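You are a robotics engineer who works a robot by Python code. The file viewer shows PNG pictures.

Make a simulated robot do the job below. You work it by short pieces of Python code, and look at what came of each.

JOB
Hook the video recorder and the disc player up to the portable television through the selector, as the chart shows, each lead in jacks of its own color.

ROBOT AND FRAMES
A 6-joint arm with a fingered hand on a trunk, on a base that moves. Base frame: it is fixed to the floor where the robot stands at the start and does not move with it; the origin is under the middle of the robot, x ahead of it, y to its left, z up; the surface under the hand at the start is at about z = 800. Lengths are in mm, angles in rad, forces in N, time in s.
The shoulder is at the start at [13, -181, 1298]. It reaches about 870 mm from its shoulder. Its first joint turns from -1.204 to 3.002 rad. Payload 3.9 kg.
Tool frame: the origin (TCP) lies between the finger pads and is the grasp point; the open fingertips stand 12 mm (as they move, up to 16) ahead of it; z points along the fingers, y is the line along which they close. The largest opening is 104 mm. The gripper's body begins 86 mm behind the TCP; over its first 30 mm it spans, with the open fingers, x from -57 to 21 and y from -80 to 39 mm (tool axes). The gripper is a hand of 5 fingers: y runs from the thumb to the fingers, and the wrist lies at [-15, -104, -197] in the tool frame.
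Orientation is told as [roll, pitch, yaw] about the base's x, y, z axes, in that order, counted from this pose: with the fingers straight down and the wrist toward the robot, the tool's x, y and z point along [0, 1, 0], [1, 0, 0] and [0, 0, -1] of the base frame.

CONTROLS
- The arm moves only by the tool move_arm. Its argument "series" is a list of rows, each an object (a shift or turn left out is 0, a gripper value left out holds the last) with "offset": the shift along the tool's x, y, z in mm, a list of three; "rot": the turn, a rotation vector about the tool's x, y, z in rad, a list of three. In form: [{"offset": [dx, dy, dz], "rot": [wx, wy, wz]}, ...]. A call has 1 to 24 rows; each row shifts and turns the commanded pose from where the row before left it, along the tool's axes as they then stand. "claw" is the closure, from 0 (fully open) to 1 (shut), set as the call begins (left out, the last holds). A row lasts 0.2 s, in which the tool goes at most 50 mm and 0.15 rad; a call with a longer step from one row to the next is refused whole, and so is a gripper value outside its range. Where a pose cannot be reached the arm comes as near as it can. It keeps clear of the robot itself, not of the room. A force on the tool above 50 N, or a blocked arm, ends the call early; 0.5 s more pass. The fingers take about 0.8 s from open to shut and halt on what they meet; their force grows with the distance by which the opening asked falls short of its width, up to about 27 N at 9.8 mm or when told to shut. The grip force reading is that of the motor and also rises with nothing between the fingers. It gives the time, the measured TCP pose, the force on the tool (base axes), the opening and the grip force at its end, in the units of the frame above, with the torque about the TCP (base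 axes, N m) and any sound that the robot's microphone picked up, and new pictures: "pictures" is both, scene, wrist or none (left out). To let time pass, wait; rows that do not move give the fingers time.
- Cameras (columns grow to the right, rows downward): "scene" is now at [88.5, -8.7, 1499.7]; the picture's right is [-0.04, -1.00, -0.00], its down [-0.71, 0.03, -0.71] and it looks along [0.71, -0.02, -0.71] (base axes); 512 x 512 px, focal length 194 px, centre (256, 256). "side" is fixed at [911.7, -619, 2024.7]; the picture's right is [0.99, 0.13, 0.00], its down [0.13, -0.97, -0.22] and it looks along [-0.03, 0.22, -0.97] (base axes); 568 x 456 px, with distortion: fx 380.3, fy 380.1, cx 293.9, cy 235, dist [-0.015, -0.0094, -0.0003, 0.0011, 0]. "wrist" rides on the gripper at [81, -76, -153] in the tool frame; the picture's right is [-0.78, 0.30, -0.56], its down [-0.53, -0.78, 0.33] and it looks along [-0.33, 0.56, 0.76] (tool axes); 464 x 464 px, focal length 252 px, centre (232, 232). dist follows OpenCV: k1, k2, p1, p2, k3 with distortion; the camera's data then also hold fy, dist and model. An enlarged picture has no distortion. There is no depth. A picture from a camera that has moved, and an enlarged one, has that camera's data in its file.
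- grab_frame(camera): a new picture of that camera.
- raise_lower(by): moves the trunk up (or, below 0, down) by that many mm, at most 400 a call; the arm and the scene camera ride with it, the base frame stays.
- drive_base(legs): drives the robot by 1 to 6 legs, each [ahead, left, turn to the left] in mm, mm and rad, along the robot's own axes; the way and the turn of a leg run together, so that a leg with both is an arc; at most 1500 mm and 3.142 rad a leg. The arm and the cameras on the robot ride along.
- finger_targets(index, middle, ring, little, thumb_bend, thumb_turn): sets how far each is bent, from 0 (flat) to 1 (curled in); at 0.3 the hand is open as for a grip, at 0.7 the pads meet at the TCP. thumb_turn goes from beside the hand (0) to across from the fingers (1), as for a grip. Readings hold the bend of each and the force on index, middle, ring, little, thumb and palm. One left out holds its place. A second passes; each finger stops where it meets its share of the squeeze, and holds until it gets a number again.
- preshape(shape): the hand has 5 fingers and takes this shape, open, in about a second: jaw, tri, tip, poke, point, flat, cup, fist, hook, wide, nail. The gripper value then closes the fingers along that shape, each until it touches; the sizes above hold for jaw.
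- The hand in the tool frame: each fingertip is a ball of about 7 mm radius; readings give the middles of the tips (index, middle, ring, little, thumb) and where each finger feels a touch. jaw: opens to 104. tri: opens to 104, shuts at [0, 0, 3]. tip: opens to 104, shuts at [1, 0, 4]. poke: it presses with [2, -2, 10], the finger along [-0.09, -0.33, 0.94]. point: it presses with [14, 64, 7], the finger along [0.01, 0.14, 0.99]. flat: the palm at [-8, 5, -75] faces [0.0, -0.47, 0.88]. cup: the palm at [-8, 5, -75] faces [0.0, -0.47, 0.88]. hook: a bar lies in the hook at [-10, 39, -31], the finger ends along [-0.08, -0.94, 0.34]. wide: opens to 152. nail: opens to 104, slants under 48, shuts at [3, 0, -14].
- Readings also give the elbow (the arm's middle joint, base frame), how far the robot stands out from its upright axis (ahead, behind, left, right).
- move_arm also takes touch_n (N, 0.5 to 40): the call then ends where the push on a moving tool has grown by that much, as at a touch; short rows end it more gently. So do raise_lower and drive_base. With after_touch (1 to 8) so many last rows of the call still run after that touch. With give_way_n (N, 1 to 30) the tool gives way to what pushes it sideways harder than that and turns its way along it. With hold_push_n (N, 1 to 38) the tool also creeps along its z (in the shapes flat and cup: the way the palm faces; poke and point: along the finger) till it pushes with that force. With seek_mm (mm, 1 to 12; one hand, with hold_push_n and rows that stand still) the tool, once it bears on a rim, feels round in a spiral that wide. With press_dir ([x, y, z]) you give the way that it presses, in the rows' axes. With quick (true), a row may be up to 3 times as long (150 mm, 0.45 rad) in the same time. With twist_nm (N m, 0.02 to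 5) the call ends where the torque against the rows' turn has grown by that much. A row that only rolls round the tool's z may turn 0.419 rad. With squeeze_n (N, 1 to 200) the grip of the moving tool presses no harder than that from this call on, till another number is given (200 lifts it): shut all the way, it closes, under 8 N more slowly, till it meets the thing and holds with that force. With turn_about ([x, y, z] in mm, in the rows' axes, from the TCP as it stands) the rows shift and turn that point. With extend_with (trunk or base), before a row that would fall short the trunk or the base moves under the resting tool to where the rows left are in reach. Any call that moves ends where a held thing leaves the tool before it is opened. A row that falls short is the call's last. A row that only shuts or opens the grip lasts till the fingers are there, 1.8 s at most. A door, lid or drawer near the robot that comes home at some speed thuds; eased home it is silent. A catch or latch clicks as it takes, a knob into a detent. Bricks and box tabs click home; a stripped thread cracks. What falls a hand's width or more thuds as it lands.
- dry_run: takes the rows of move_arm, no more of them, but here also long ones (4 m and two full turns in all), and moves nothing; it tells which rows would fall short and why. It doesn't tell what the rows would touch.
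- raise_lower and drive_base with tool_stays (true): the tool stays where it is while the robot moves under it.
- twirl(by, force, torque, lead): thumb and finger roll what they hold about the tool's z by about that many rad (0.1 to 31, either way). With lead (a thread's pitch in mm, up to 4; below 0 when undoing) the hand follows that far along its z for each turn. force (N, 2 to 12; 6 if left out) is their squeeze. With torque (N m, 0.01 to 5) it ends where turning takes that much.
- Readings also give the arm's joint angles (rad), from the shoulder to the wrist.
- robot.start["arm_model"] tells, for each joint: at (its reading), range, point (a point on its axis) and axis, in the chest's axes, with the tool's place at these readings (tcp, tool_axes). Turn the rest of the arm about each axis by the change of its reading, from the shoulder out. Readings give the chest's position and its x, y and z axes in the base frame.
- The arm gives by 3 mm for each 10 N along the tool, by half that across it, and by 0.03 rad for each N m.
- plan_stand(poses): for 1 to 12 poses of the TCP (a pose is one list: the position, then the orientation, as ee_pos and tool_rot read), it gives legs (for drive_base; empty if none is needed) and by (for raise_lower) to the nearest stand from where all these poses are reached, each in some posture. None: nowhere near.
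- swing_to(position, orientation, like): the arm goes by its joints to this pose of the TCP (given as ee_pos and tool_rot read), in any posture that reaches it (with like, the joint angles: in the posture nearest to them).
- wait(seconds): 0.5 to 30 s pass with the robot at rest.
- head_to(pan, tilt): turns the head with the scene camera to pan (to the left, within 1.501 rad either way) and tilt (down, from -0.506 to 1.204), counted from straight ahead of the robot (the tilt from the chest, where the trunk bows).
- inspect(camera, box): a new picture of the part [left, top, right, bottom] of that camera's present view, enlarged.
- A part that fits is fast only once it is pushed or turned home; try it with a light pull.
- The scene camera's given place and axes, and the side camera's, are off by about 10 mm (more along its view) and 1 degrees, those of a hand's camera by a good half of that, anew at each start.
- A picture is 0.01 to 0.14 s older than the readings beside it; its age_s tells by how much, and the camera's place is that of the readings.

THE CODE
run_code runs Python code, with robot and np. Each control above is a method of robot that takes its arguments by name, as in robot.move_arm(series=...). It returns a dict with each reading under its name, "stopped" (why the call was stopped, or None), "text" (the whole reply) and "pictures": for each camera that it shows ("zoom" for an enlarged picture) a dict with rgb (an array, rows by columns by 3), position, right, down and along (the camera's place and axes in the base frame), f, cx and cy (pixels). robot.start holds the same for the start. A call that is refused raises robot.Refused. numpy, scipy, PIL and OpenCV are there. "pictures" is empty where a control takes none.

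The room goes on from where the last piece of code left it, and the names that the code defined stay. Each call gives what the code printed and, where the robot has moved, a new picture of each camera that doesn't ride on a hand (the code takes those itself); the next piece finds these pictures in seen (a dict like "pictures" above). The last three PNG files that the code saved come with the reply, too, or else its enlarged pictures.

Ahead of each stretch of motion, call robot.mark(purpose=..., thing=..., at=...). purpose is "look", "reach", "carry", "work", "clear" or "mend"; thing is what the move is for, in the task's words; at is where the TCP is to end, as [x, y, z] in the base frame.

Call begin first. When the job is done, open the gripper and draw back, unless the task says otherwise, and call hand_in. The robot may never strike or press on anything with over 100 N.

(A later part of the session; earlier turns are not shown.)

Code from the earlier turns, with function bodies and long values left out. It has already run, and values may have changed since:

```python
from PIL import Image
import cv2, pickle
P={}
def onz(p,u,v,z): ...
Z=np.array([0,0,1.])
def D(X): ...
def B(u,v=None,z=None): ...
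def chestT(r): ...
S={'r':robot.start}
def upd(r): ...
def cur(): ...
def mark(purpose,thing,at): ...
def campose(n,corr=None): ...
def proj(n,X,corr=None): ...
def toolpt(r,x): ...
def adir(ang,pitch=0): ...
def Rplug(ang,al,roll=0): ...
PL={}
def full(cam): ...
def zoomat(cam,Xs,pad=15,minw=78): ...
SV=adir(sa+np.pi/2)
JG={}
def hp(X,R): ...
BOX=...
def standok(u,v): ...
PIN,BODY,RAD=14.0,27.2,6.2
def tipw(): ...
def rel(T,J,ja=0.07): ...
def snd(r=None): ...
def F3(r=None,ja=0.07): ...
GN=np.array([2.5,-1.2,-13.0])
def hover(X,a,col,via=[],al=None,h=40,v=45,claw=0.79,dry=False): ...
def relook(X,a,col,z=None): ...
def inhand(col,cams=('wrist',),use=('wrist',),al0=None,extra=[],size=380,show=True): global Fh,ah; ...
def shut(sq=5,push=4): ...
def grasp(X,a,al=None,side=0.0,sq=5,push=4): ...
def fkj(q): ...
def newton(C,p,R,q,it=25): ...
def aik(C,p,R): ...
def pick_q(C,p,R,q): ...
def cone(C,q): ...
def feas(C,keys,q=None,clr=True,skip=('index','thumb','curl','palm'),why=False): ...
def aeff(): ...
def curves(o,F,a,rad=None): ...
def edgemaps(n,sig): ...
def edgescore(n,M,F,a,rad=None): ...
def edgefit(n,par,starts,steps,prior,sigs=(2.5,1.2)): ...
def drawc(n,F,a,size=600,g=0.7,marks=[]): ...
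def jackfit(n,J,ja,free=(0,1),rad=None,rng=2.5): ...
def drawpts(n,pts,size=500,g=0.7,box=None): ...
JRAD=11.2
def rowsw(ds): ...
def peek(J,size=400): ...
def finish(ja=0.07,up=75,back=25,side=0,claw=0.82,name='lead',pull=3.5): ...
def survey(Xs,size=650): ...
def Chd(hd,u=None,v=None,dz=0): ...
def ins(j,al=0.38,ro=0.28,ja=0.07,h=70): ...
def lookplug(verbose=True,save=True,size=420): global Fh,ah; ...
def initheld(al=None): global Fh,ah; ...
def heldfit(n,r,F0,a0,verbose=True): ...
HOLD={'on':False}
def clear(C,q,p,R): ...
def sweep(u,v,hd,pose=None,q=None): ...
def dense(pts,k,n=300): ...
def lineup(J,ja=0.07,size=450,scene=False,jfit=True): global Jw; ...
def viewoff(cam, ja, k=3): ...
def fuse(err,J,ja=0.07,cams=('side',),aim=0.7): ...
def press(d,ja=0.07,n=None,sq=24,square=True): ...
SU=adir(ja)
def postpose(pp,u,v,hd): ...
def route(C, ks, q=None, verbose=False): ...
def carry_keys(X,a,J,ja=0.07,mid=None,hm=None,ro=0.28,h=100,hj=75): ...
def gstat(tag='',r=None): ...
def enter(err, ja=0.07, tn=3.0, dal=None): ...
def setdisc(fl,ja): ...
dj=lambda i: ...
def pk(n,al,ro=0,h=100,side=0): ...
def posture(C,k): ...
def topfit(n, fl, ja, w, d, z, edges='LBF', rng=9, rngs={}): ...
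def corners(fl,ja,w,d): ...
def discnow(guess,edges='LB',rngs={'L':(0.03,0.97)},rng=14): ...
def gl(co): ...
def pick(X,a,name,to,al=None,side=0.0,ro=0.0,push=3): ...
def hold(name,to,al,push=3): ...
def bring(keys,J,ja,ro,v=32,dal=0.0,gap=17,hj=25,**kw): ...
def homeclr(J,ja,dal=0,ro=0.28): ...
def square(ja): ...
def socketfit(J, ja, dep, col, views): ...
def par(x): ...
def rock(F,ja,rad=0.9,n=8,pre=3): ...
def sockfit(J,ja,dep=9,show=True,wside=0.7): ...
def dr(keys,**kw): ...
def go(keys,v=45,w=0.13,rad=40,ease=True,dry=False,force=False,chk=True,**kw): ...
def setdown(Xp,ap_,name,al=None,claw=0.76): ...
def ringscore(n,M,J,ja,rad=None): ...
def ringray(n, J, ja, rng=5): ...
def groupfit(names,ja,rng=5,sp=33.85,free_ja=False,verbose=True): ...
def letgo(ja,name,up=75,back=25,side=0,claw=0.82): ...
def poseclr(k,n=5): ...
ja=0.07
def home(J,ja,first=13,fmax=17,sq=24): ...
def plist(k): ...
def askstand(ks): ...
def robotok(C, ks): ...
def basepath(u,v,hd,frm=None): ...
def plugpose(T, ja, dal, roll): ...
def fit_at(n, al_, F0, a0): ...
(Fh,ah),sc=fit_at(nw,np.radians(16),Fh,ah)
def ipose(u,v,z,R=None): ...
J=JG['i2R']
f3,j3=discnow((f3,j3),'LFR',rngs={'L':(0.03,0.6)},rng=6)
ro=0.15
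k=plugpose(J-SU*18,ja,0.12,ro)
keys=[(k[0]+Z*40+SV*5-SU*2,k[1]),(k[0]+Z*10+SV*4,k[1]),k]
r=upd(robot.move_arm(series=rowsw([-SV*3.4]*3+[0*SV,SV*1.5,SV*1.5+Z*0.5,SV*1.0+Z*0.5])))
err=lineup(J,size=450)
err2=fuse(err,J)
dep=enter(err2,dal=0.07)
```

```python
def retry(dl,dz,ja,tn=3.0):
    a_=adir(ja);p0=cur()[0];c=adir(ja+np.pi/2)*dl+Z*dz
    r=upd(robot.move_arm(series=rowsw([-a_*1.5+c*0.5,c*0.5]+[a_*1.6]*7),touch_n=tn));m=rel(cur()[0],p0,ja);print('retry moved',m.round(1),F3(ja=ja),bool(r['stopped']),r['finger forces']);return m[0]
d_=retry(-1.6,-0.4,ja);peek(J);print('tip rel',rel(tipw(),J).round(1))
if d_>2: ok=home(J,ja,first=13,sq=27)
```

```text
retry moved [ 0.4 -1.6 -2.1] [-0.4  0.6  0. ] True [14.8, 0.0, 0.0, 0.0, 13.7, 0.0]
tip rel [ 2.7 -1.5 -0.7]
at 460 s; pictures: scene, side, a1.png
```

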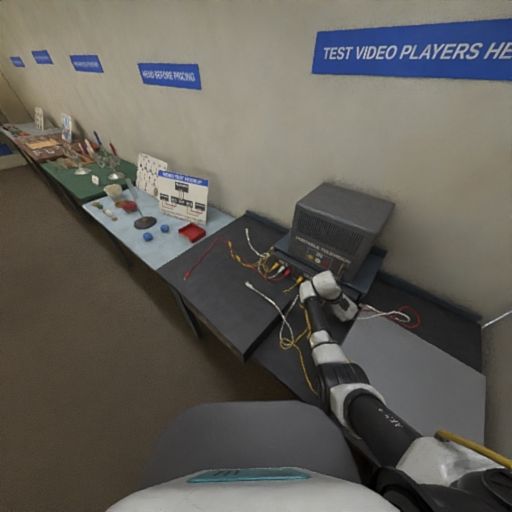

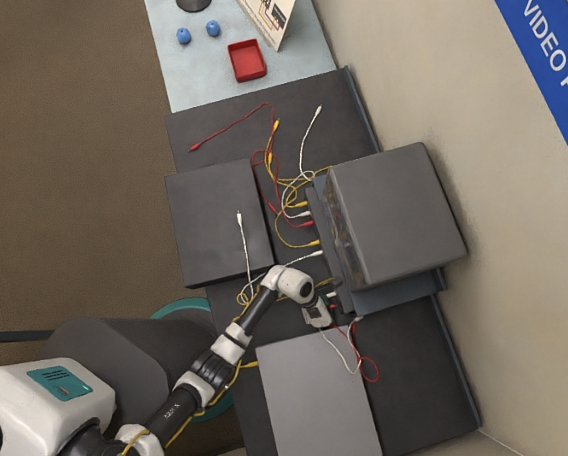

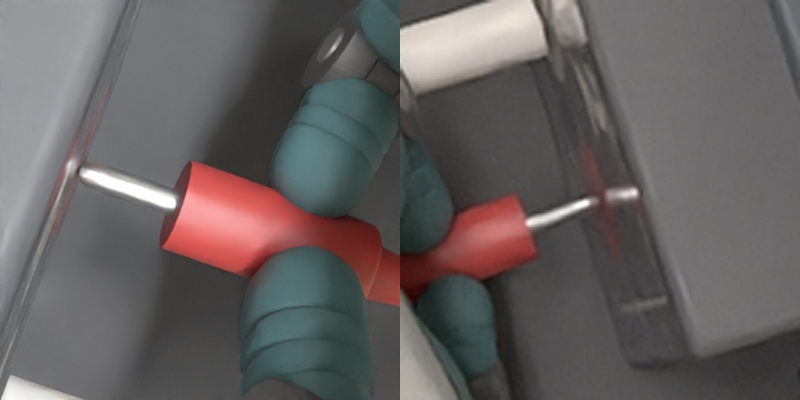

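```python
nw=zoomat('wrist',[J],pad=3,minw=70);nd=zoomat('side',[J],pad=3,minw=70)
t_=np.linspace(0,2*np.pi,24)[:,None];rg=JRAD*(np.cos(t_)*SV+np.sin(t_)*Z)
cw=proj(nw,J+SU*1.4);cd=proj(nd,J)
ow=np.round(cw-90).astype(int);od=np.round(cd-50).astype(int);print(ow,od,rel(campose(nw)[0],J).round(1),rel(campose(nd)[0],J).round(1))
Image.fromarray(np.hstack([drawpts(nw,[],720,box=(cw,90)),drawpts(nd,[],720,box=(cd,50))])).save('a1.png')
lookplug(save=False);print(rel(tipw(),J).round(1),rel(cur()[1]@ah,0).round(2))
```

```text
[130 136] [234 176] [ -3.5  47.  164.6] [-149.8   -8.5 1180.1]
held [23.3]: ahead 16.5 off [-1.2 -2.2  3.3] al 18.1 yaw -3.2
[ 0.7  0.4 -0.6] [1.   0.01 0.07]
at 460 s; pictures: a1.png
```

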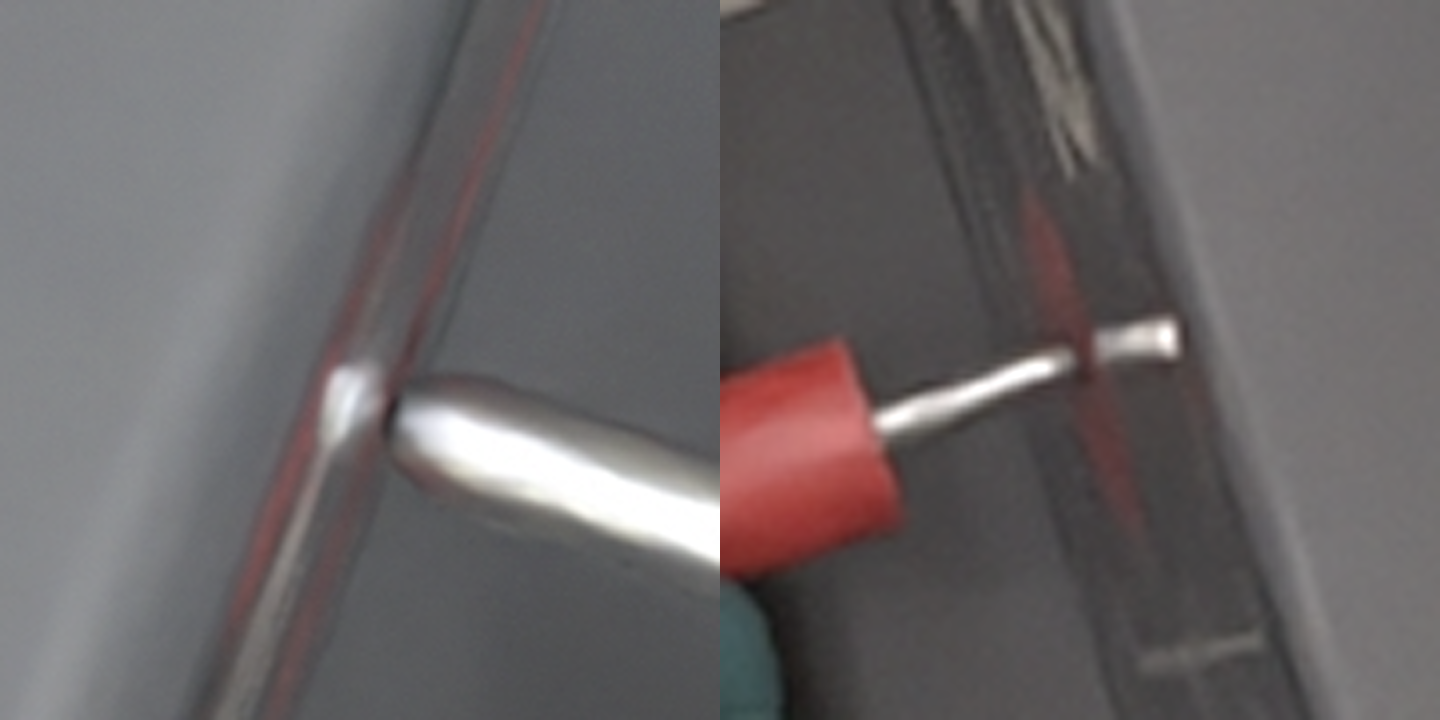

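```python
r=upd(robot.move_arm(series=rowsw([-SU*1.5,-SV*0.8+Z*1.3])));lookplug(save=False);e_=rel(tipw(),J+SU*1.4-SV*0.4);print(e_.round(1))
n_,m,vals,_=viewoff('side',ja);print('side says left',round((n_[1:]@rel(tipw(),J)[1:]+m[0])/n_[1],2),vals[:,0].round(1),m[1].round(1))
c=-SV*np.clip(e_[1],-1,1)*0.7+Z*np.clip(0.7-e_[2],-1,1)*0.7;p0=cur()[0]
r=upd(robot.move_arm(series=rowsw([c]+[SU*1.6]*7),touch_n=3));m=rel(cur()[0],p0,ja);print('moved',m.round(1),F3(ja=ja),bool(r['stopped']));peek(J);print('tip rel',rel(tipw(),J).round(1))
```

```text
held [23.5]: ahead 17.6 off [-1.3 -4.   3.3] al 19.4 yaw -2.4
[-2.   0.5  1.9]
side says left -1.94 [2.  2.1 2.1] -1.1
moved [ 0.7  0.7 -1.6] [0.1 0.  0.4] True
tip rel [0.1 0.8 0.3]
at 466 s; pictures: scene, side, a1.png
```

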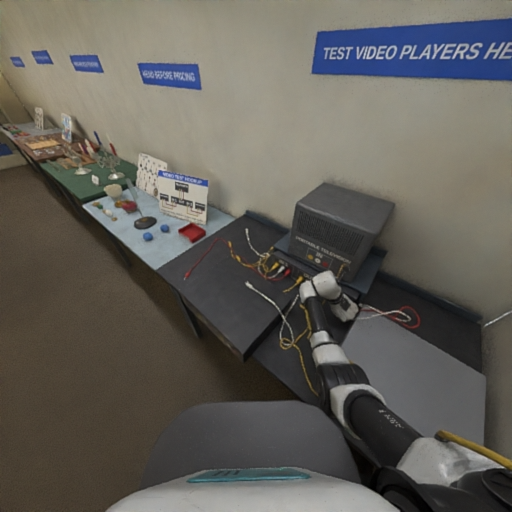

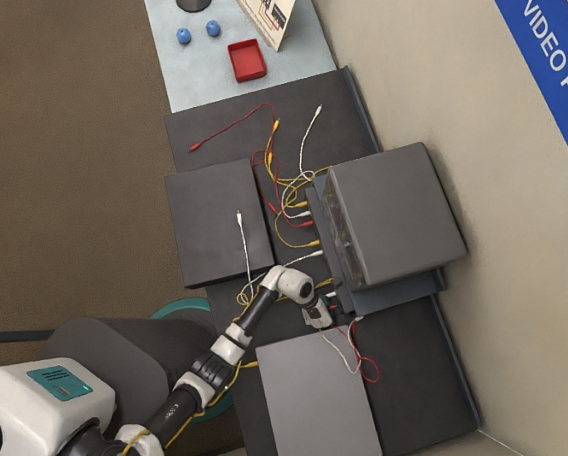

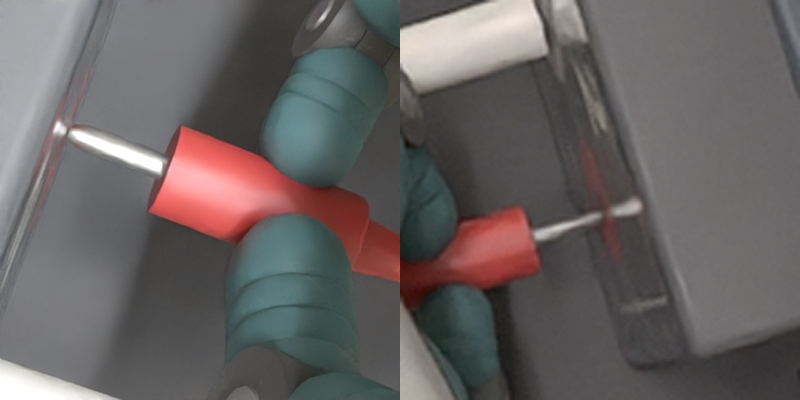

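```python
import inspect as _i
J=JG['i2R'];ja=0.07
print(D(J),rel(tipw(),J,ja),F3(ja=ja),S['r']['finger forces'])
nw,nd=peek(J,600)
```

```text
[ 793.04 -878.47  841.  ] [0.14 0.8  0.26] [0.1 0.  0.4] [16.1, 0.0, 0.0, 0.0, 15.6, 0.0]
at 466 s; pictures: a1.png
```

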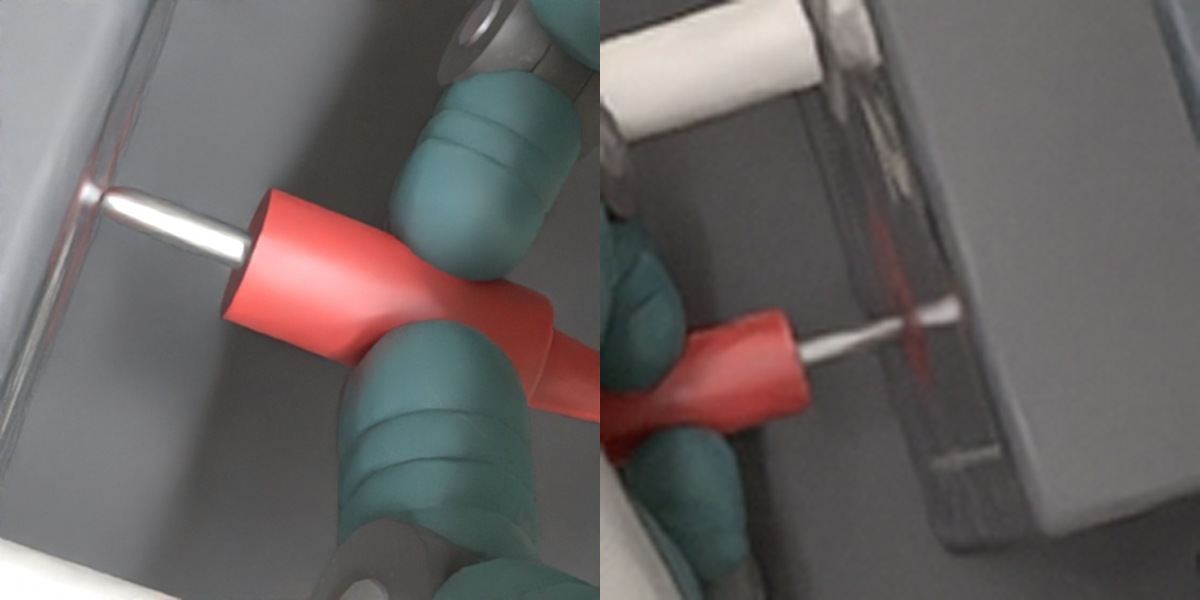

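```python
print(PIN,JRAD)
n_,m,vals,(n,Fs,a_)=viewoff('side',ja);print(n_.round(2),vals.round(1))
Jn,pts=jackfit(n,J,ja,free=(0,1),rng=4);print('jack in side view',rel(Jn,J,ja).round(1))
tip=Fs+a_*PIN;print('tip (side) rel J',rel(tip,J,ja).round(1),'rel Jn',rel(tip,Jn,ja).round(1))
im=drawpts(n,np.vstack([pts,proj(n,[tip,Jn,Fs])]),800,box=(proj(n,J),60))
Image.fromarray(im).save('a1.png')
lookplug(save=False);print(rel(tipw(),J,ja).round(1),rel(cur()[1]@ah,0,ja).round(3))
```

```text
14.0 11.2
[ 0.   -1.   -0.01] [[ 3.5 -0.5 19. ]
 [ 3.5 -0.3 19.5]
 [ 3.5 -0.5 19.5]]
jack in side view [2.9 6.6 0. ]
tip (side) rel J [-0.3 -2.7  0.2] rel Jn [-3.3 -9.3  0.2]
held [23.2]: ahead 18.3 off [-1.2 -1.9  3.3] al 19.5 yaw -1.4
[ 0.9 -1.8 -0.1] [ 1.   -0.01  0.05]
at 466 s; pictures: a1.png
```

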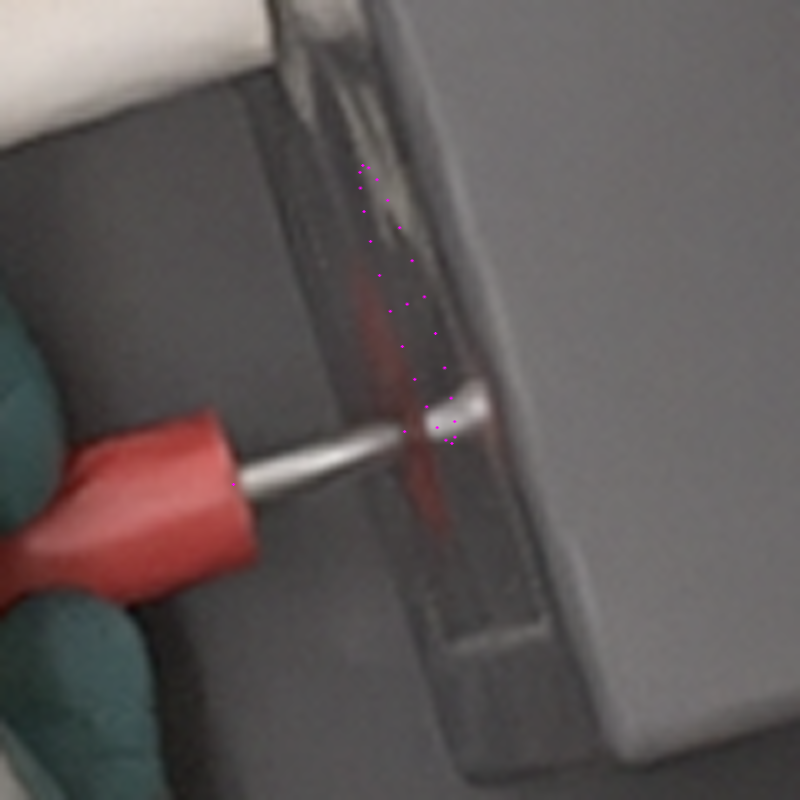

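```python
nj=zoomat('wrist',[J,tipw()],pad=15)
o=campose(nj)[0];print('cam rel J',rel(o,J,ja).round(1))
t=np.linspace(0,2*np.pi,24,endpoint=False)[:,None];ring_=J+JRAD*(np.cos(t)*adir(ja+np.pi/2)+np.sin(t)*Z)
im=np.asarray(P[nj]['rgb']).astype(float)
red=np.clip((im[...,0]-(im[...,1]+im[...,2])/2+5)*8,0,255).astype('uint8')
a=drawpts(nj,np.vstack([proj(nj,ring_),proj(nj,[tipw(),J])]),700)
b=cv2.resize(np.dstack([red]*3),(700,700),interpolation=cv2.INTER_CUBIC)
Image.fromarray(np.hstack([a,b])).save('a1.png')
print(proj(nj,[J,tipw(),J+Z,J+adir(ja+np.pi/2)])*700/im.shape[0])
```

```text
cam rel J [ -3.9  46.  165.8]
[[350.73 360.95]
 [347.29 334.68]
 [351.71 357.42]
 [346.12 373.23]]
at 466 s; pictures: a1.png
```

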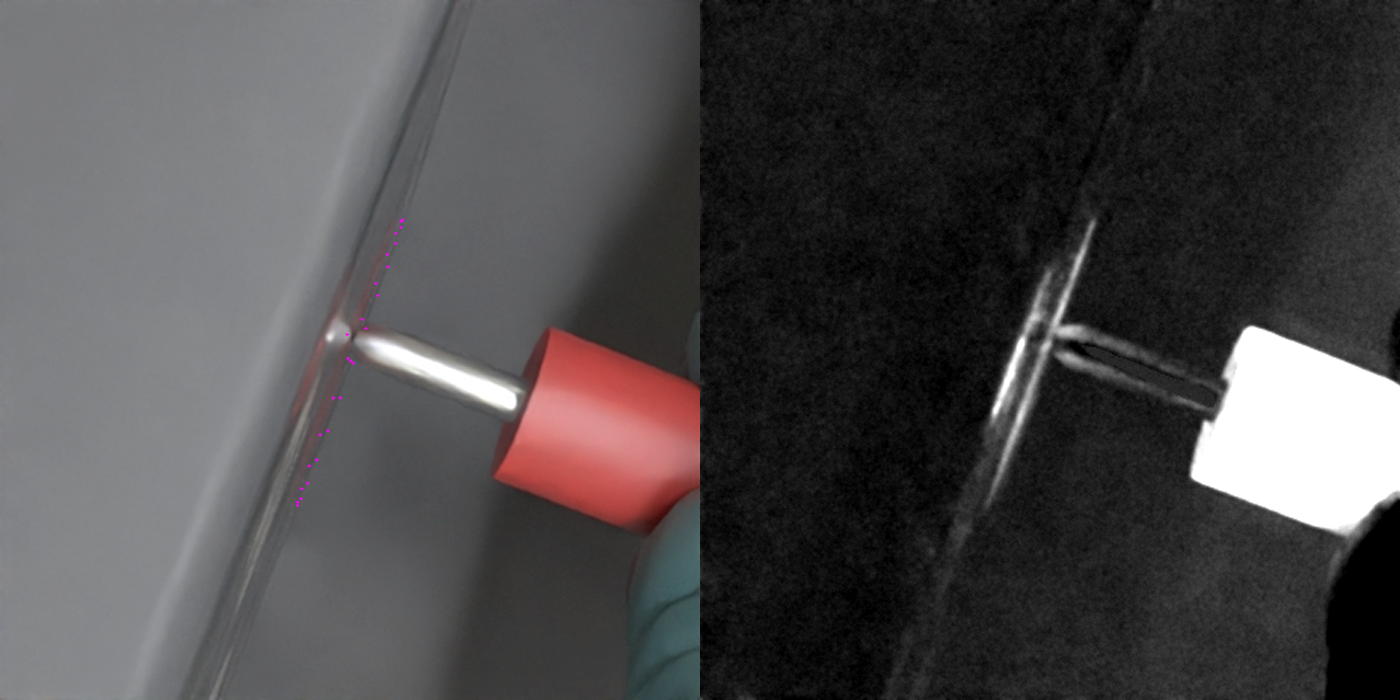

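```python
mark('work','red lead, selector IN 2',cur()[0]+adir(ja)*14)
d=retry(2.3,1.1,ja)
lookplug(save=False);print(rel(tipw(),J,ja).round(1));peek(J,500)
```

```text
retry moved [5. 2. 1.] [ 0.8 -0.2  1.3] True [18.4, 0.0, 0.0, 0.0, 18.0, 0.0]
held [22.0]: ahead 18.1 off [-1.  -4.2  3.4] al 16.6 yaw -0.1
[5.8 1.6 2.7]
at 468 s; pictures: scene, side, a1.png
```

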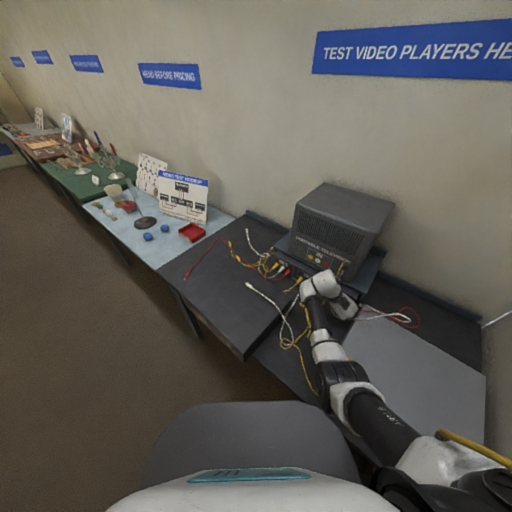

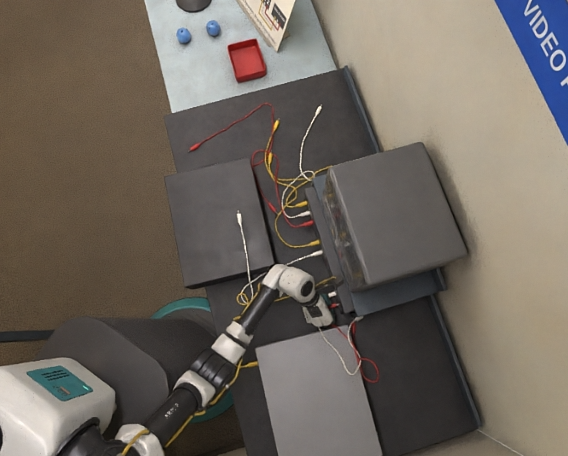

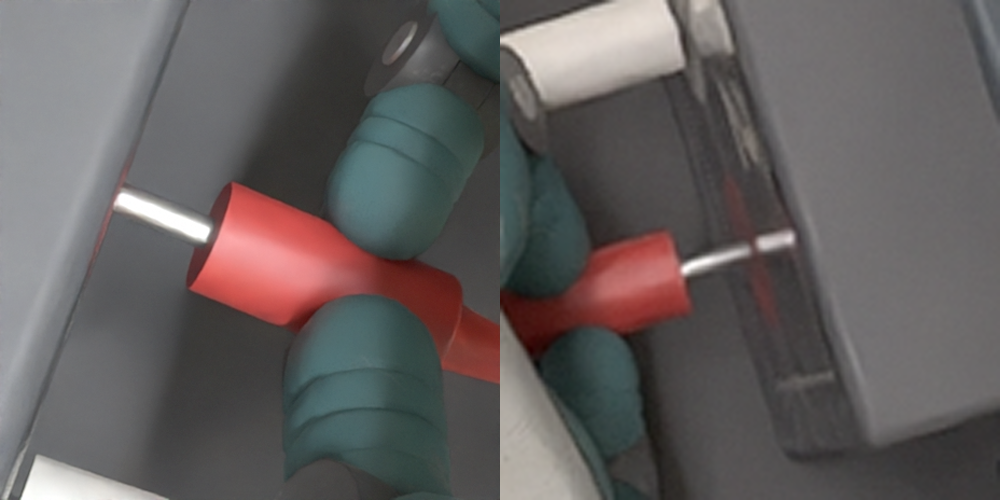

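```python
print(rel(cur()[1]@ah,0,ja).round(3))
ok=home(J,ja,first=13,sq=27)
```

```text
[ 0.99 -0.04  0.09]
square [-0.  -1.3  2.7] [-0.8  1.4 -0.6]
press: moved [13.6 -1.7  5.7] F [-1.1 -0.9  1.8] [0.0, 0.0, 0.1, 0.0, 0.1, 0.0] [] None
press: moved [ 2.5  0.2 -0.6] F [-1.9 -0.   3. ] [0.1, 0.0, 0.0, 0.0, 0.0, 0.1] [] None
press: moved [ 4.9 -0.5 -0.2] F [-1.3  0.7 -0.1] [0.0, 0.0, 0.1, 0.1, 0.1, 0.0] [] None
press: moved [0.3 0.3 0.2] F [-7.5 -1.1  0.5] [0.1, 0.0, 0.0, 0.0, 0.1, 0.0] [] None
G rel [-5.2 -3.3  7.7] snap False
at 474 s; pictures: scene, side, a1.png
```

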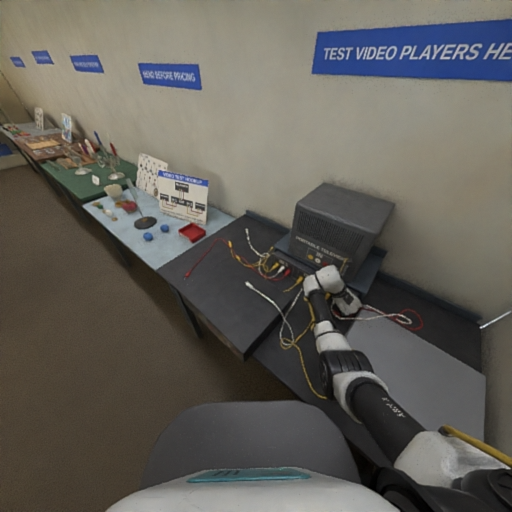

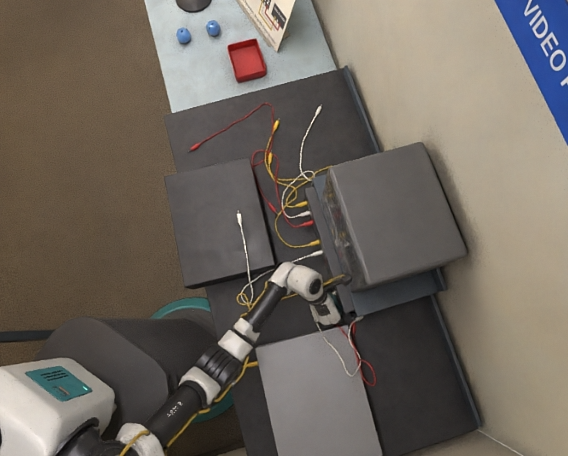

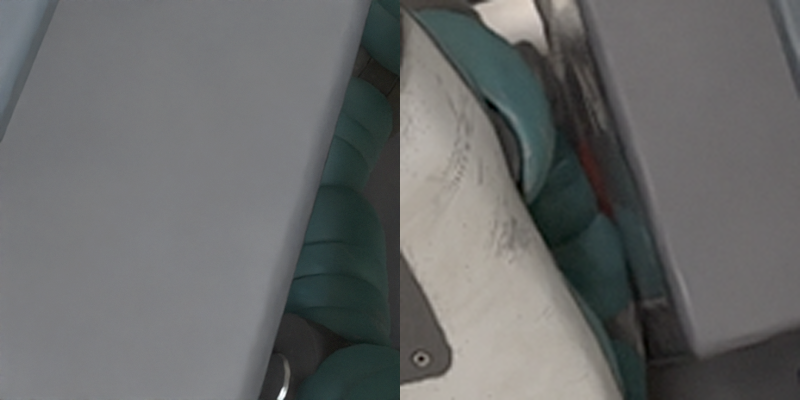

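```python
gstat()
n1=zoomat('side',[J-adir(ja)*30],pad=30);n2=full('wrist');n3=zoomat('scene',[J-adir(ja)*30],pad=30)
Image.fromarray(np.hstack([drawpts(n1,[],520),drawpts(n2,[],520),drawpts(n3,[],520)])).save('a1.png')
```

```text
t 473.7 gap 0.1 ff 0.1 0.1 mot 27.2 tips [  4.3   3.4 -13.6] [  0.4  -6.1 -15.9] [] 0.77 0.51
at 474 s; pictures: a1.png
```

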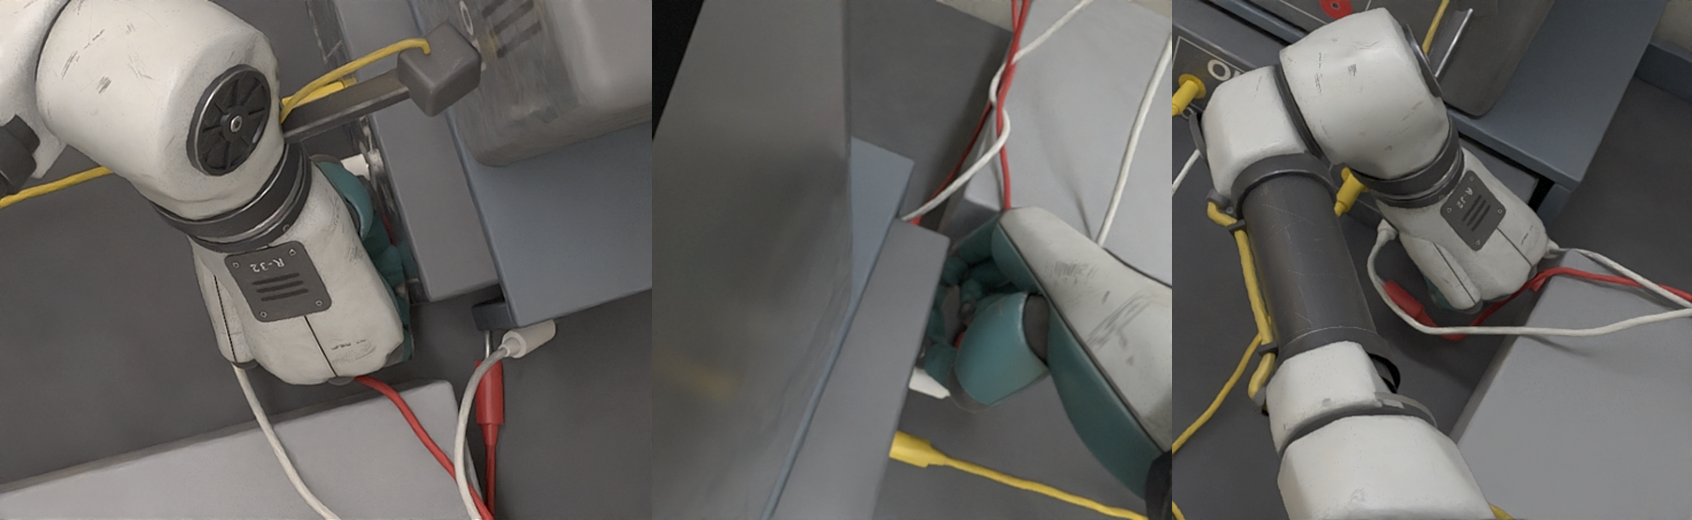

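```python
HOLD['on']=False
p,R=cur();a_=adir(ja)
Xs=onz(n3,[(1410-1172)*P[n3]['rgb'].shape[1]/520,305*P[n3]['rgb'].shape[0]/520],806.2) if True else None
print(D(Xs))
end=p-a_*55+Z*22
mark('mend','red lead',end)
r=go([(p-a_*12,R),(end,R)],v=22,rad=8,force=True,claw=0.8);print(F3(ja=ja),snd())
n1=zoomat('side',[Xs],pad=30);n2=full('wrist');n3=zoomat('scene',[Xs],pad=25)
Image.fromarray(np.hstack([drawpts(n1,[],520),drawpts(n2,[],520),drawpts(n3,[],520)])).save('a1.png')
```

```text
Traceback (most recent call last):
  File "code251", line 3, in <module>
    Xs=onz(n3,[(1410-1172)*P[n3]['rgb'].shape[1]/520,305*P[n3]['rgb'].shape[0]/520],806.2) if True else None
       ~~~^^^^^^^^^^^^^^^^^^^^^^^^^^^^^^^^^^^^^^^^^^^^^^^^^^^^^^^^^^^^^^^^^^^^^^^^^^^^^^^^
TypeError: onz() missing 1 required positional argument: 'z'
at 474 s; pictures: none, as the robot has not moved
```

```python
print({k:(D(v[0]).round() if hasattr(v[0],'shape') and np.shape(v[0])==(3,) else v) for k,v in PL.items()})
print(BOX.keys())
```

```text
{'red1': array([ 438., -159.,  806.]), 'red2': array([ 451., -190.,  806.]), 'red3': array([ 444., -248.,  806.]), 'red4': array([ 461., -285.,  806.]), 'yA1': array([ 781., -159.,  806.]), 'yA2': array([ 793., -196.,  806.]), 'yB1': array([ 739., -253.,  806.]), 'yB2': array([ 724., -292.,  806.]), 'wA1': array([ 900., -142.,  806.]), 'wA2': array([ 935., -162.,  806.]), 'yC1': array([ 696., -773.,  806.]), 'yC2': array([ 694., -820.,  806.]), 'wB1': array([ 437., -993.,  806.]), 'wB2': array([ 556., -566.,  901.]), 'rC1': array([ 841., -973.,  806.]), 'rC2': array([ 895., -971.,  806.]), 'wC1': array([ 917., -976.,  806.]), 'wC2': array([ 970., -995.,  806.]), 'wC1w': array([ 917., -977.,  806.]), 'wC2w': array([ 971., -996.,  806.]), 'rC2w': array([ 895., -971.,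  806.])}
dict_keys(['desk', 'rec', 'sel', 'riser', 'tv', 'disc', 'wallR', 'wallB'])
at 474 s; pictures: none, as the robot has not moved
```

```python
HOLD['on']=False
p,R=cur();a_=adir(ja);k_=P[n3]['rgb'].shape[0]/520
Xs=onz(n3,(1410-1172)*k_,305*k_,806.2);print(D(Xs))
end=p-a_*55+Z*22
mark('mend','red lead',end)
r=go([(p-a_*12,R),(end,R)],v=22,rad=8,force=True,claw=0.8);print(F3(ja=ja),snd())
n1=zoomat('side',[Xs],pad=30);n2=full('wrist');n3=zoomat('scene',[Xs],pad=25)
Image.fromarray(np.hstack([drawpts(n1,[],520),drawpts(n2,[],520),drawpts(n3,[],520)])).save('a1.png')
```

```text
[ 748.09 -883.42  806.2 ]
[2.7 4.6 0.5] []
at 475 s; pictures: scene, side, a1.png
```

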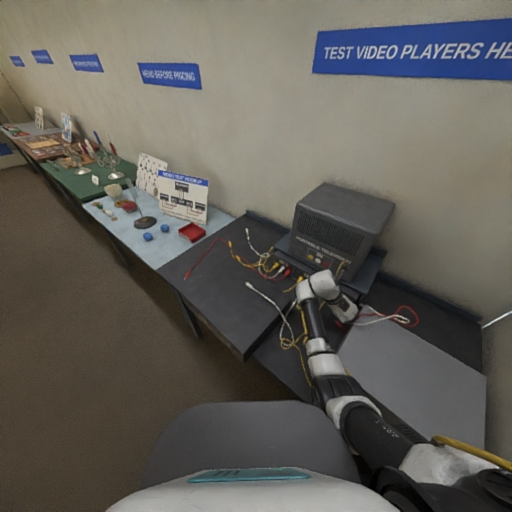

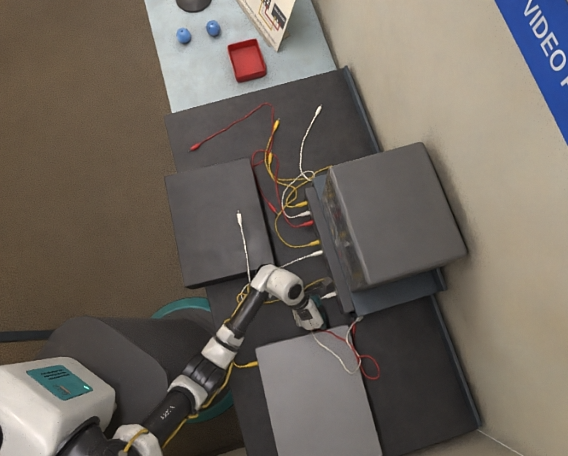

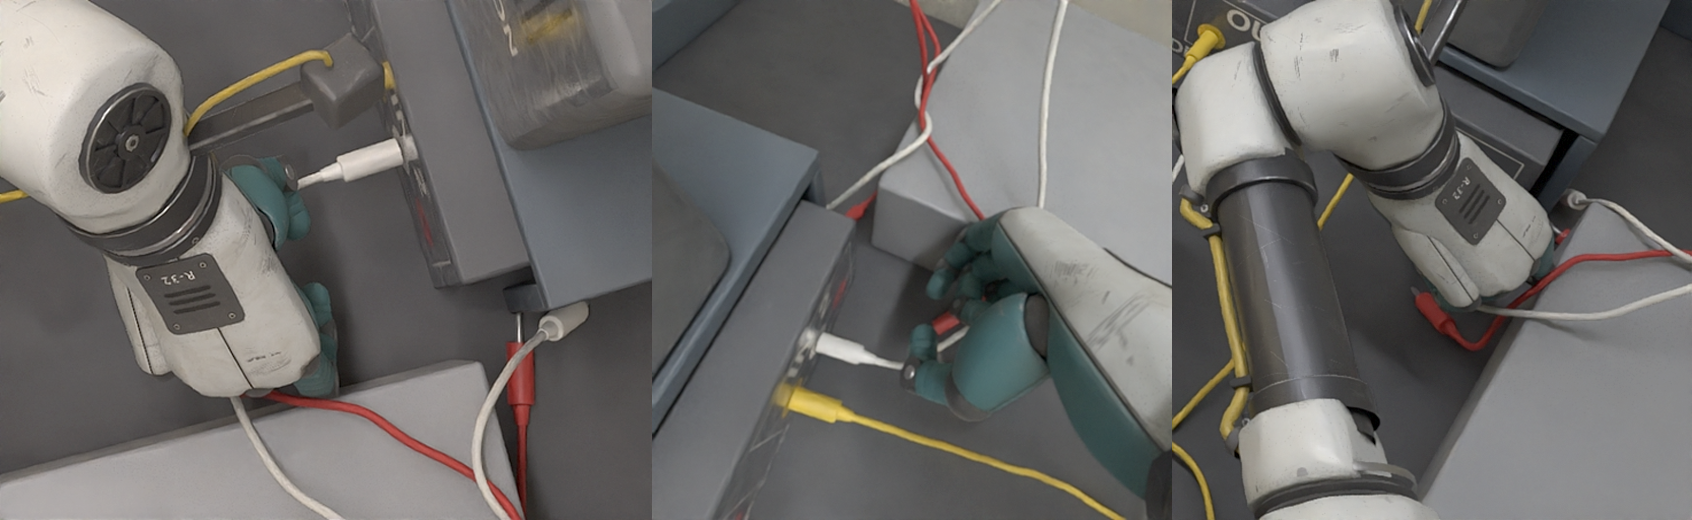

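```python
gstat();print(S['r']['text'])
print(D(toolpt(S['r'],GN)))
f4,j4=discnow((f3,j3) if not isinstance(f3,tuple) else f3,'LB')
```

```text
t 475.0 gap 20.1 ff 5.5 0.0 mot 0.1 tips [  3.4  17.4 -14. ] [  2.6 -19.4 -15.1] ['touch: [[2.7, 56.2, -40.0], -, -, -, -]'] 0.72 0.5
t: 475.0
ee_pos: [999.3, -570.0, 858.4]
tool_rot: [0.385, 0.146, -1.174]
force: [0.6, 5.3, 0.5]
moment: [-0.13, 0.0, 0.03]
finger_gap: 20.1
finger_force: 0.1
shape: nail
bend: [0.72, 0.93, 0.95, 0.96, 0.5, 1.0]
finger forces: [5.5, 0.0, 0.0, 0.0, 0.0, 0.0]
fingertips: [[3.4, 17.4, -14.0], [-8.4, -4.4, -46.5], [-25.3, -6.8, -55.9], [-36.4, -7.1, -62.0], [2.6, -19.4, -15.1]]
touch: [[2.7, 56.2, -40.0], -, -, -, -]
joint angles: [0.361, 0.005, 0.0, 1.246, -0.6, -1.7, 2.407]
elbow: [709.6, -782.6, 1035.1]
joints allow a turn about the tool's z of: [0.698, -5.236]
trunk travel left (down, up): [-437.0, 20.0]
robot x, y, heading: [476.5, -844.5, 1.131]
stands out: [507.0, 305.0, 296.0, 398.0]
chest position: [467.8, -873.7, 1334.7]
chest axes: [[0.428, 0.9038, -0.0036], [-0.9038, 0.428, 0.0017], [0.0031, 0.0025, 1.0]]
head pan, tilt: [-0.037, 0.775]
[ 736.95 -882.1   871.42]
Traceback (most recent call last):
  File "code255", line 3, in <module>
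    f4,j4=discnow((f3,j3) if not isinstance(f3,tuple) else f3,'LB')
          ~~~~~~~^^^^^^^^^^^^^^^^^^^^^^^^^^^^^^^^^^^^^^^^^^^^^^^^^^
  File "code163", line 8, in discnow
    f,j,pts,res=topfit(n,guess[0],guess[1],360,275,885,edges,rng,rngs);f,j,pts,res=topfit(n,f,j,360,275,885,edges,4,rngs)
                ~~~~~~^^^^^^^^^^^^^^^^^^^^^^^^^^^^^^^^^^^^^^^^^^^^^^^^
  File "code162", line 3, in topfit
    im=cv2.GaussianBlur(np.asarray(P[n]['rgb']).astype('float32').mean(2),(0,0),1.0);o=B(fl[0],fl[1],z);a_=adir(ja);b_=adir(ja-np.pi/2);A=[];y=[];pts=[]
                                                                                         ~~^^^
IndexError: invalid index to scalar variable.
at 475 s; pictures: 1213_zoom.png
```

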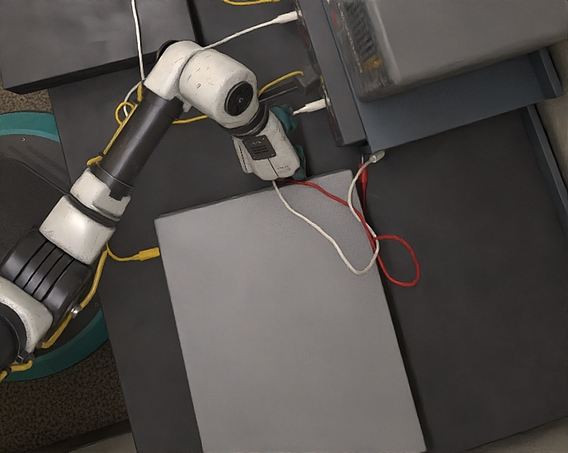

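```python
print(f3,j3)
f4,j4=discnow((np.array([518,-945.]),j3),'LB')
print(corners(f4,j4,360,275).round(1))
print('touch pt',D(toolpt(S['r'],np.array([2.7,56.2,-40.0]))))
k_=P[n3]['rgb'].shape[0]/520
A1=onz(n3,(1422-1172)*k_,298*k_,806.2);A2=onz(n3,(1452-1172)*k_,330*k_,806.2);print(D(A1),D(A2))
```

```text
(np.float64(518.0), np.float64(-941.0)) 0.0444
disc (np.float64(522.4), np.float64(-948.0)) 0.0202 0.22 corner moves [[12.7, -45.3], [-5.1, -46.1], [13.3, -58.9], [-4.5, -59.7]]
[[  522.4  -948. ]
 [  529.7 -1307.9]
 [  797.3  -942.4]
 [  804.6 -1302.4]]
touch pt [ 729.57 -942.91  887.9 ]
[ 716.62 -891.84  806.2 ] [ 709.42 -916.55  806.2 ]
at 475 s; pictures: a1.png
```

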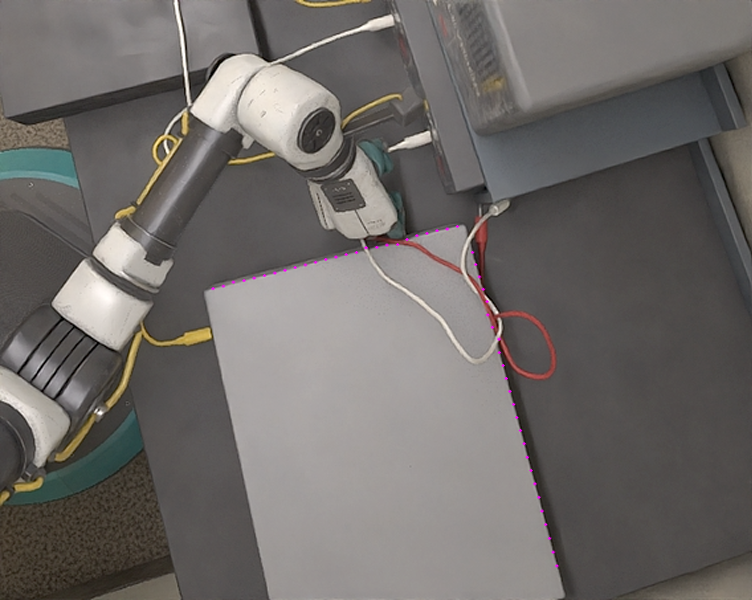

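```python
setdisc(f4,j4)
n=zoomat('side',[B(680,-900,886),B(880,-900,886),B(880,-1120,886),B(680,-1120,886)],pad=3)
im=drawpts(n,[],900);k_=900/P[n]['rgb'].shape[0]
for u in range(680,881,20):
    for v in range(-1120,-899,20):
        x,y=proj(n,B(u,v,887)[None])[0]*k_;cv2.circle(im,(int(x),int(y)),2,(0,0,255),-1)
        if u%40==0 and v%40==0: cv2.putText(im,f'{u},{v}',(int(x)+3,int(y)-3),0,0.4,(0,0,255),1)
Image.fromarray(im).save('a1.png')
C=chestT(S['r'])
for X in [B(765,-975,891),B(640,-1020,891),B(640,-1180,891)]:
    print(D(X).round(),[(hd,feas(C,[hp(X,Rplug(np.radians(hd),0.45)),hp(X+Z*150,Rplug(np.radians(hd),0.45))],why=True)) for hd in (0,30,60,90,120,140)])
```

```text
[ 765. -975.  891.] [(0, (-1, 'path')), (30, (0.16, 'lim')), (60, (0.4, 'lim')), (90, (-1, 'path')), (120, (-1, 'path')), (140, (-0.36, 'upper-wallR'))]
[  640. -1020.   891.] [(0, (-1, 'path')), (30, (0.06, 'lim')), (60, (-1, 'path')), (90, (-1, 'path')), (120, (-1, 'path')), (140, (-1, 'path'))]
[  640. -1180.   891.] [(0, (-1, 'path')), (30, (-1, 'path')), (60, (-1, 'start')), (90, (-1, 'start')), (120, (-1, 'start')), (140, (-1, 'start'))]
at 475 s; pictures: a1.png
```

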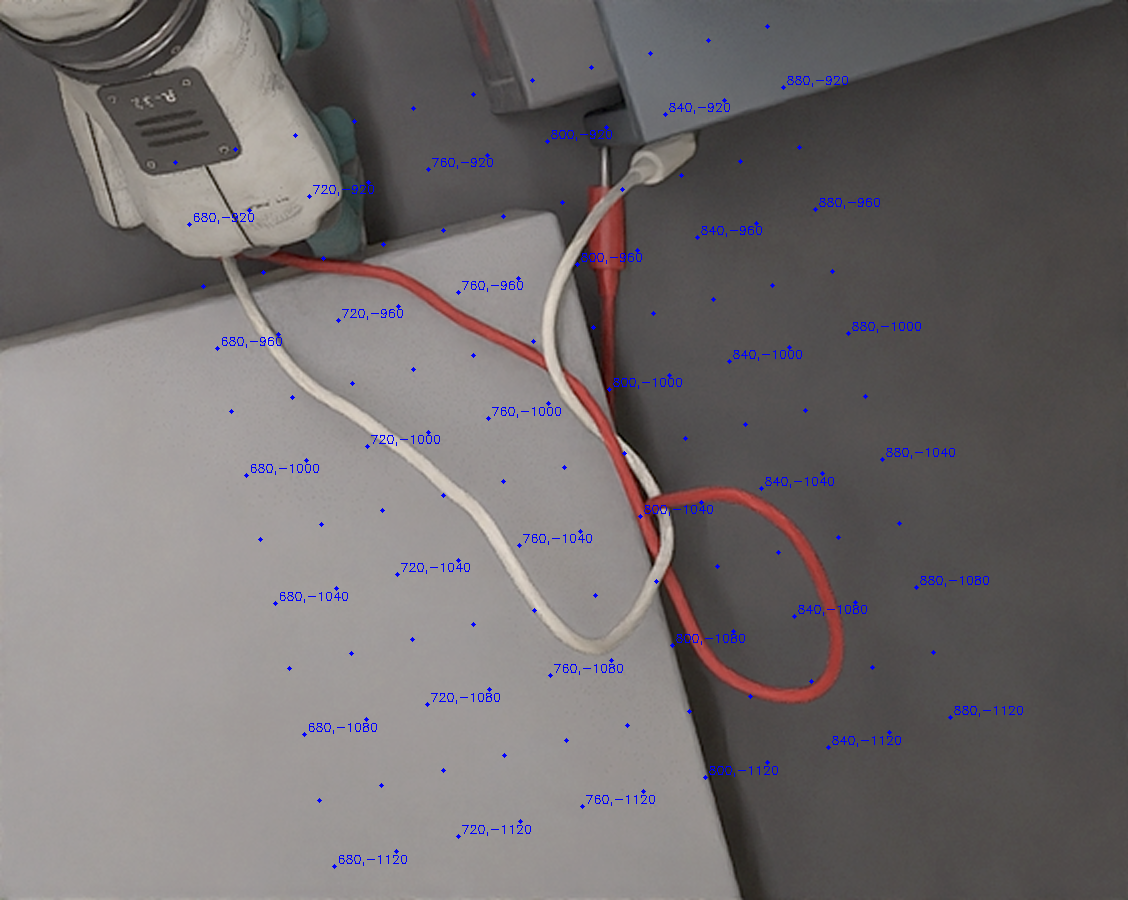

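```python
import itertools,time
def T_(u,v,z,hd,al=0.45,ro=0): return hp(B(u,v,z),Rplug(np.radians(hd),al,ro))
tasks={'cage':[[T_(797,-1035,891,h),T_(790,-1040,1010,h)] for h in (70,90,110)],
 'drop':[[T_(620,-1180,891,h),T_(660,-1150,990,h)] for h in (30,50,70)],
 'pick':[[T_(715,-1020,891,h),T_(715,-1020,960,h)] for h in (45,65,85)],
 'i2R':[ins('i2R',0.38,0.15)],
 'pickW':[[T_(690,-1120,891,h),T_(690,-1120,960,h)] for h in (20,45,70)]}
t0=time.time();res=[]
for u,v,hd,dz in itertools.product((60,110,154),(-650,-730,-800,-880,-958),(0,0.25,0.5,0.777),(0,-60)):
    if not standok(u,v): continue
    C=Chd(hd,u,v,dz);sc={k:[feas(C,ks,why=True,clr=(k!='i2R'))[0] for ks in L] for k,L in tasks.items()}
    res.append((min(min(max(sc['cage']),max(sc['drop'])),min(sc['pick']),sc['i2R'][0],sorted(sc['pickW'])[1]),u,v,hd,dz,sc))
res.sort(key=lambda x:-x[0]);print(time.time()-t0)
for x in res[:12]: print(x)
```

```text
6.700034141540527
(0.21, 110, -650, 0.25, 0, {'cage': [0.3, -1, -1], 'drop': [0.21, -1, 0.21], 'pick': [0.92, 0.97, 0.81], 'i2R': [0.31], 'pickW': [0.9, 0.75, 0.69]})
(0.21, 110, -800, 0.25, -60, {'cage': [0.7, 0.69, -1], 'drop': [0.51, -1, -1], 'pick': [0.61, 0.69, 0.76], 'i2R': [0.21], 'pickW': [0.47, 0.64, 0.69]})
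(0.19, 110, -730, 0.25, 0, {'cage': [0.62, 0.17, -1], 'drop': [0.66, 0.19, 0.08], 'pick': [0.8, 0.86, 0.96], 'i2R': [0.19], 'pickW': [0.74, 0.85, 0.82]})
(0.14, 154, -958, 0.5, 0, {'cage': [0.67, 0.44, 0.24], 'drop': [0.14, -1.2, -1], 'pick': [0.45, 0.55, 0.53], 'i2R': [0.15], 'pickW': [0.4, 0.37, -0.93]})
(0.04, 154, -880, 0.25, 0, {'cage': [0.6, 0.71, 0.64], 'drop': [0.46, 0.41, -0.43], 'pick': [0.38, 0.52, 0.67], 'i2R': [0.04], 'pickW': [0.52, 0.58, 0.57]})
(0.01, 154, -880, 0.25, -60, {'cage': [0.56, 0.59, 0.53], 'drop': [0.34, -0.15, -1], 'pick': [0.38, 0.54, 0.55], 'i2R': [0.01], 'pickW': [0.39, 0.45, 0.22]})
(-0.05, 110, -730, 0, -60, {'cage': [0.46, -1, -1], 'drop': [0.61, 0.74, 0.3], 'pick': [0.5, 0.62, 0.68], 'i2R': [-0.05], 'pickW': [0.61, 0.76, 0.8]})
(-0.07, 110, -880, 0.25, -60, {'cage': [0.62, 0.64, 0.53], 'drop': [0.39, 0.33, -0.31], 'pick': [0.42, 0.55, 0.67], 'i2R': [-0.07], 'pickW': [0.44, 0.6, 0.61]})
(-0.09, 110, -800, 0.25, 0, {'cage': [0.72, 0.51, -1], 'drop': [0.63, 0.62, 0.32], 'pick': [0.62, 0.75, 0.86], 'i2R': [-0.09], 'pickW': [0.64, 0.77, 0.81]})
(-0.13, 60, -730, 0.25, -60, {'cage': [0.41, -1, -1], 'drop': [0.74, 0.52, 0.3], 'pick': [0.74, 0.85, 0.85], 'i2R': [-0.13], 'pickW': [0.64, 0.9, 0.9]})
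(-0.15, 110, -958, 0.5, -60, {'cage': [0.6, 0.7, 0.63], 'drop': [-0.15, -1, -1], 'pick': [0.49, 0.57, 0.56], 'i2R': [0.09], 'pickW': [0.27, 0.32, -1.11]})
(-0.3, 154, -958, 0.5, -60, {'cage': [0.54, 0.26, 0.06], 'drop': [-0.3, -1, -1], 'pick': [0.46, 0.42, 0.4], 'i2R': [0.13], 'pickW': [0.23, 0.06, -1]})
at 475 s; pictures: none, as the robot has not moved
```

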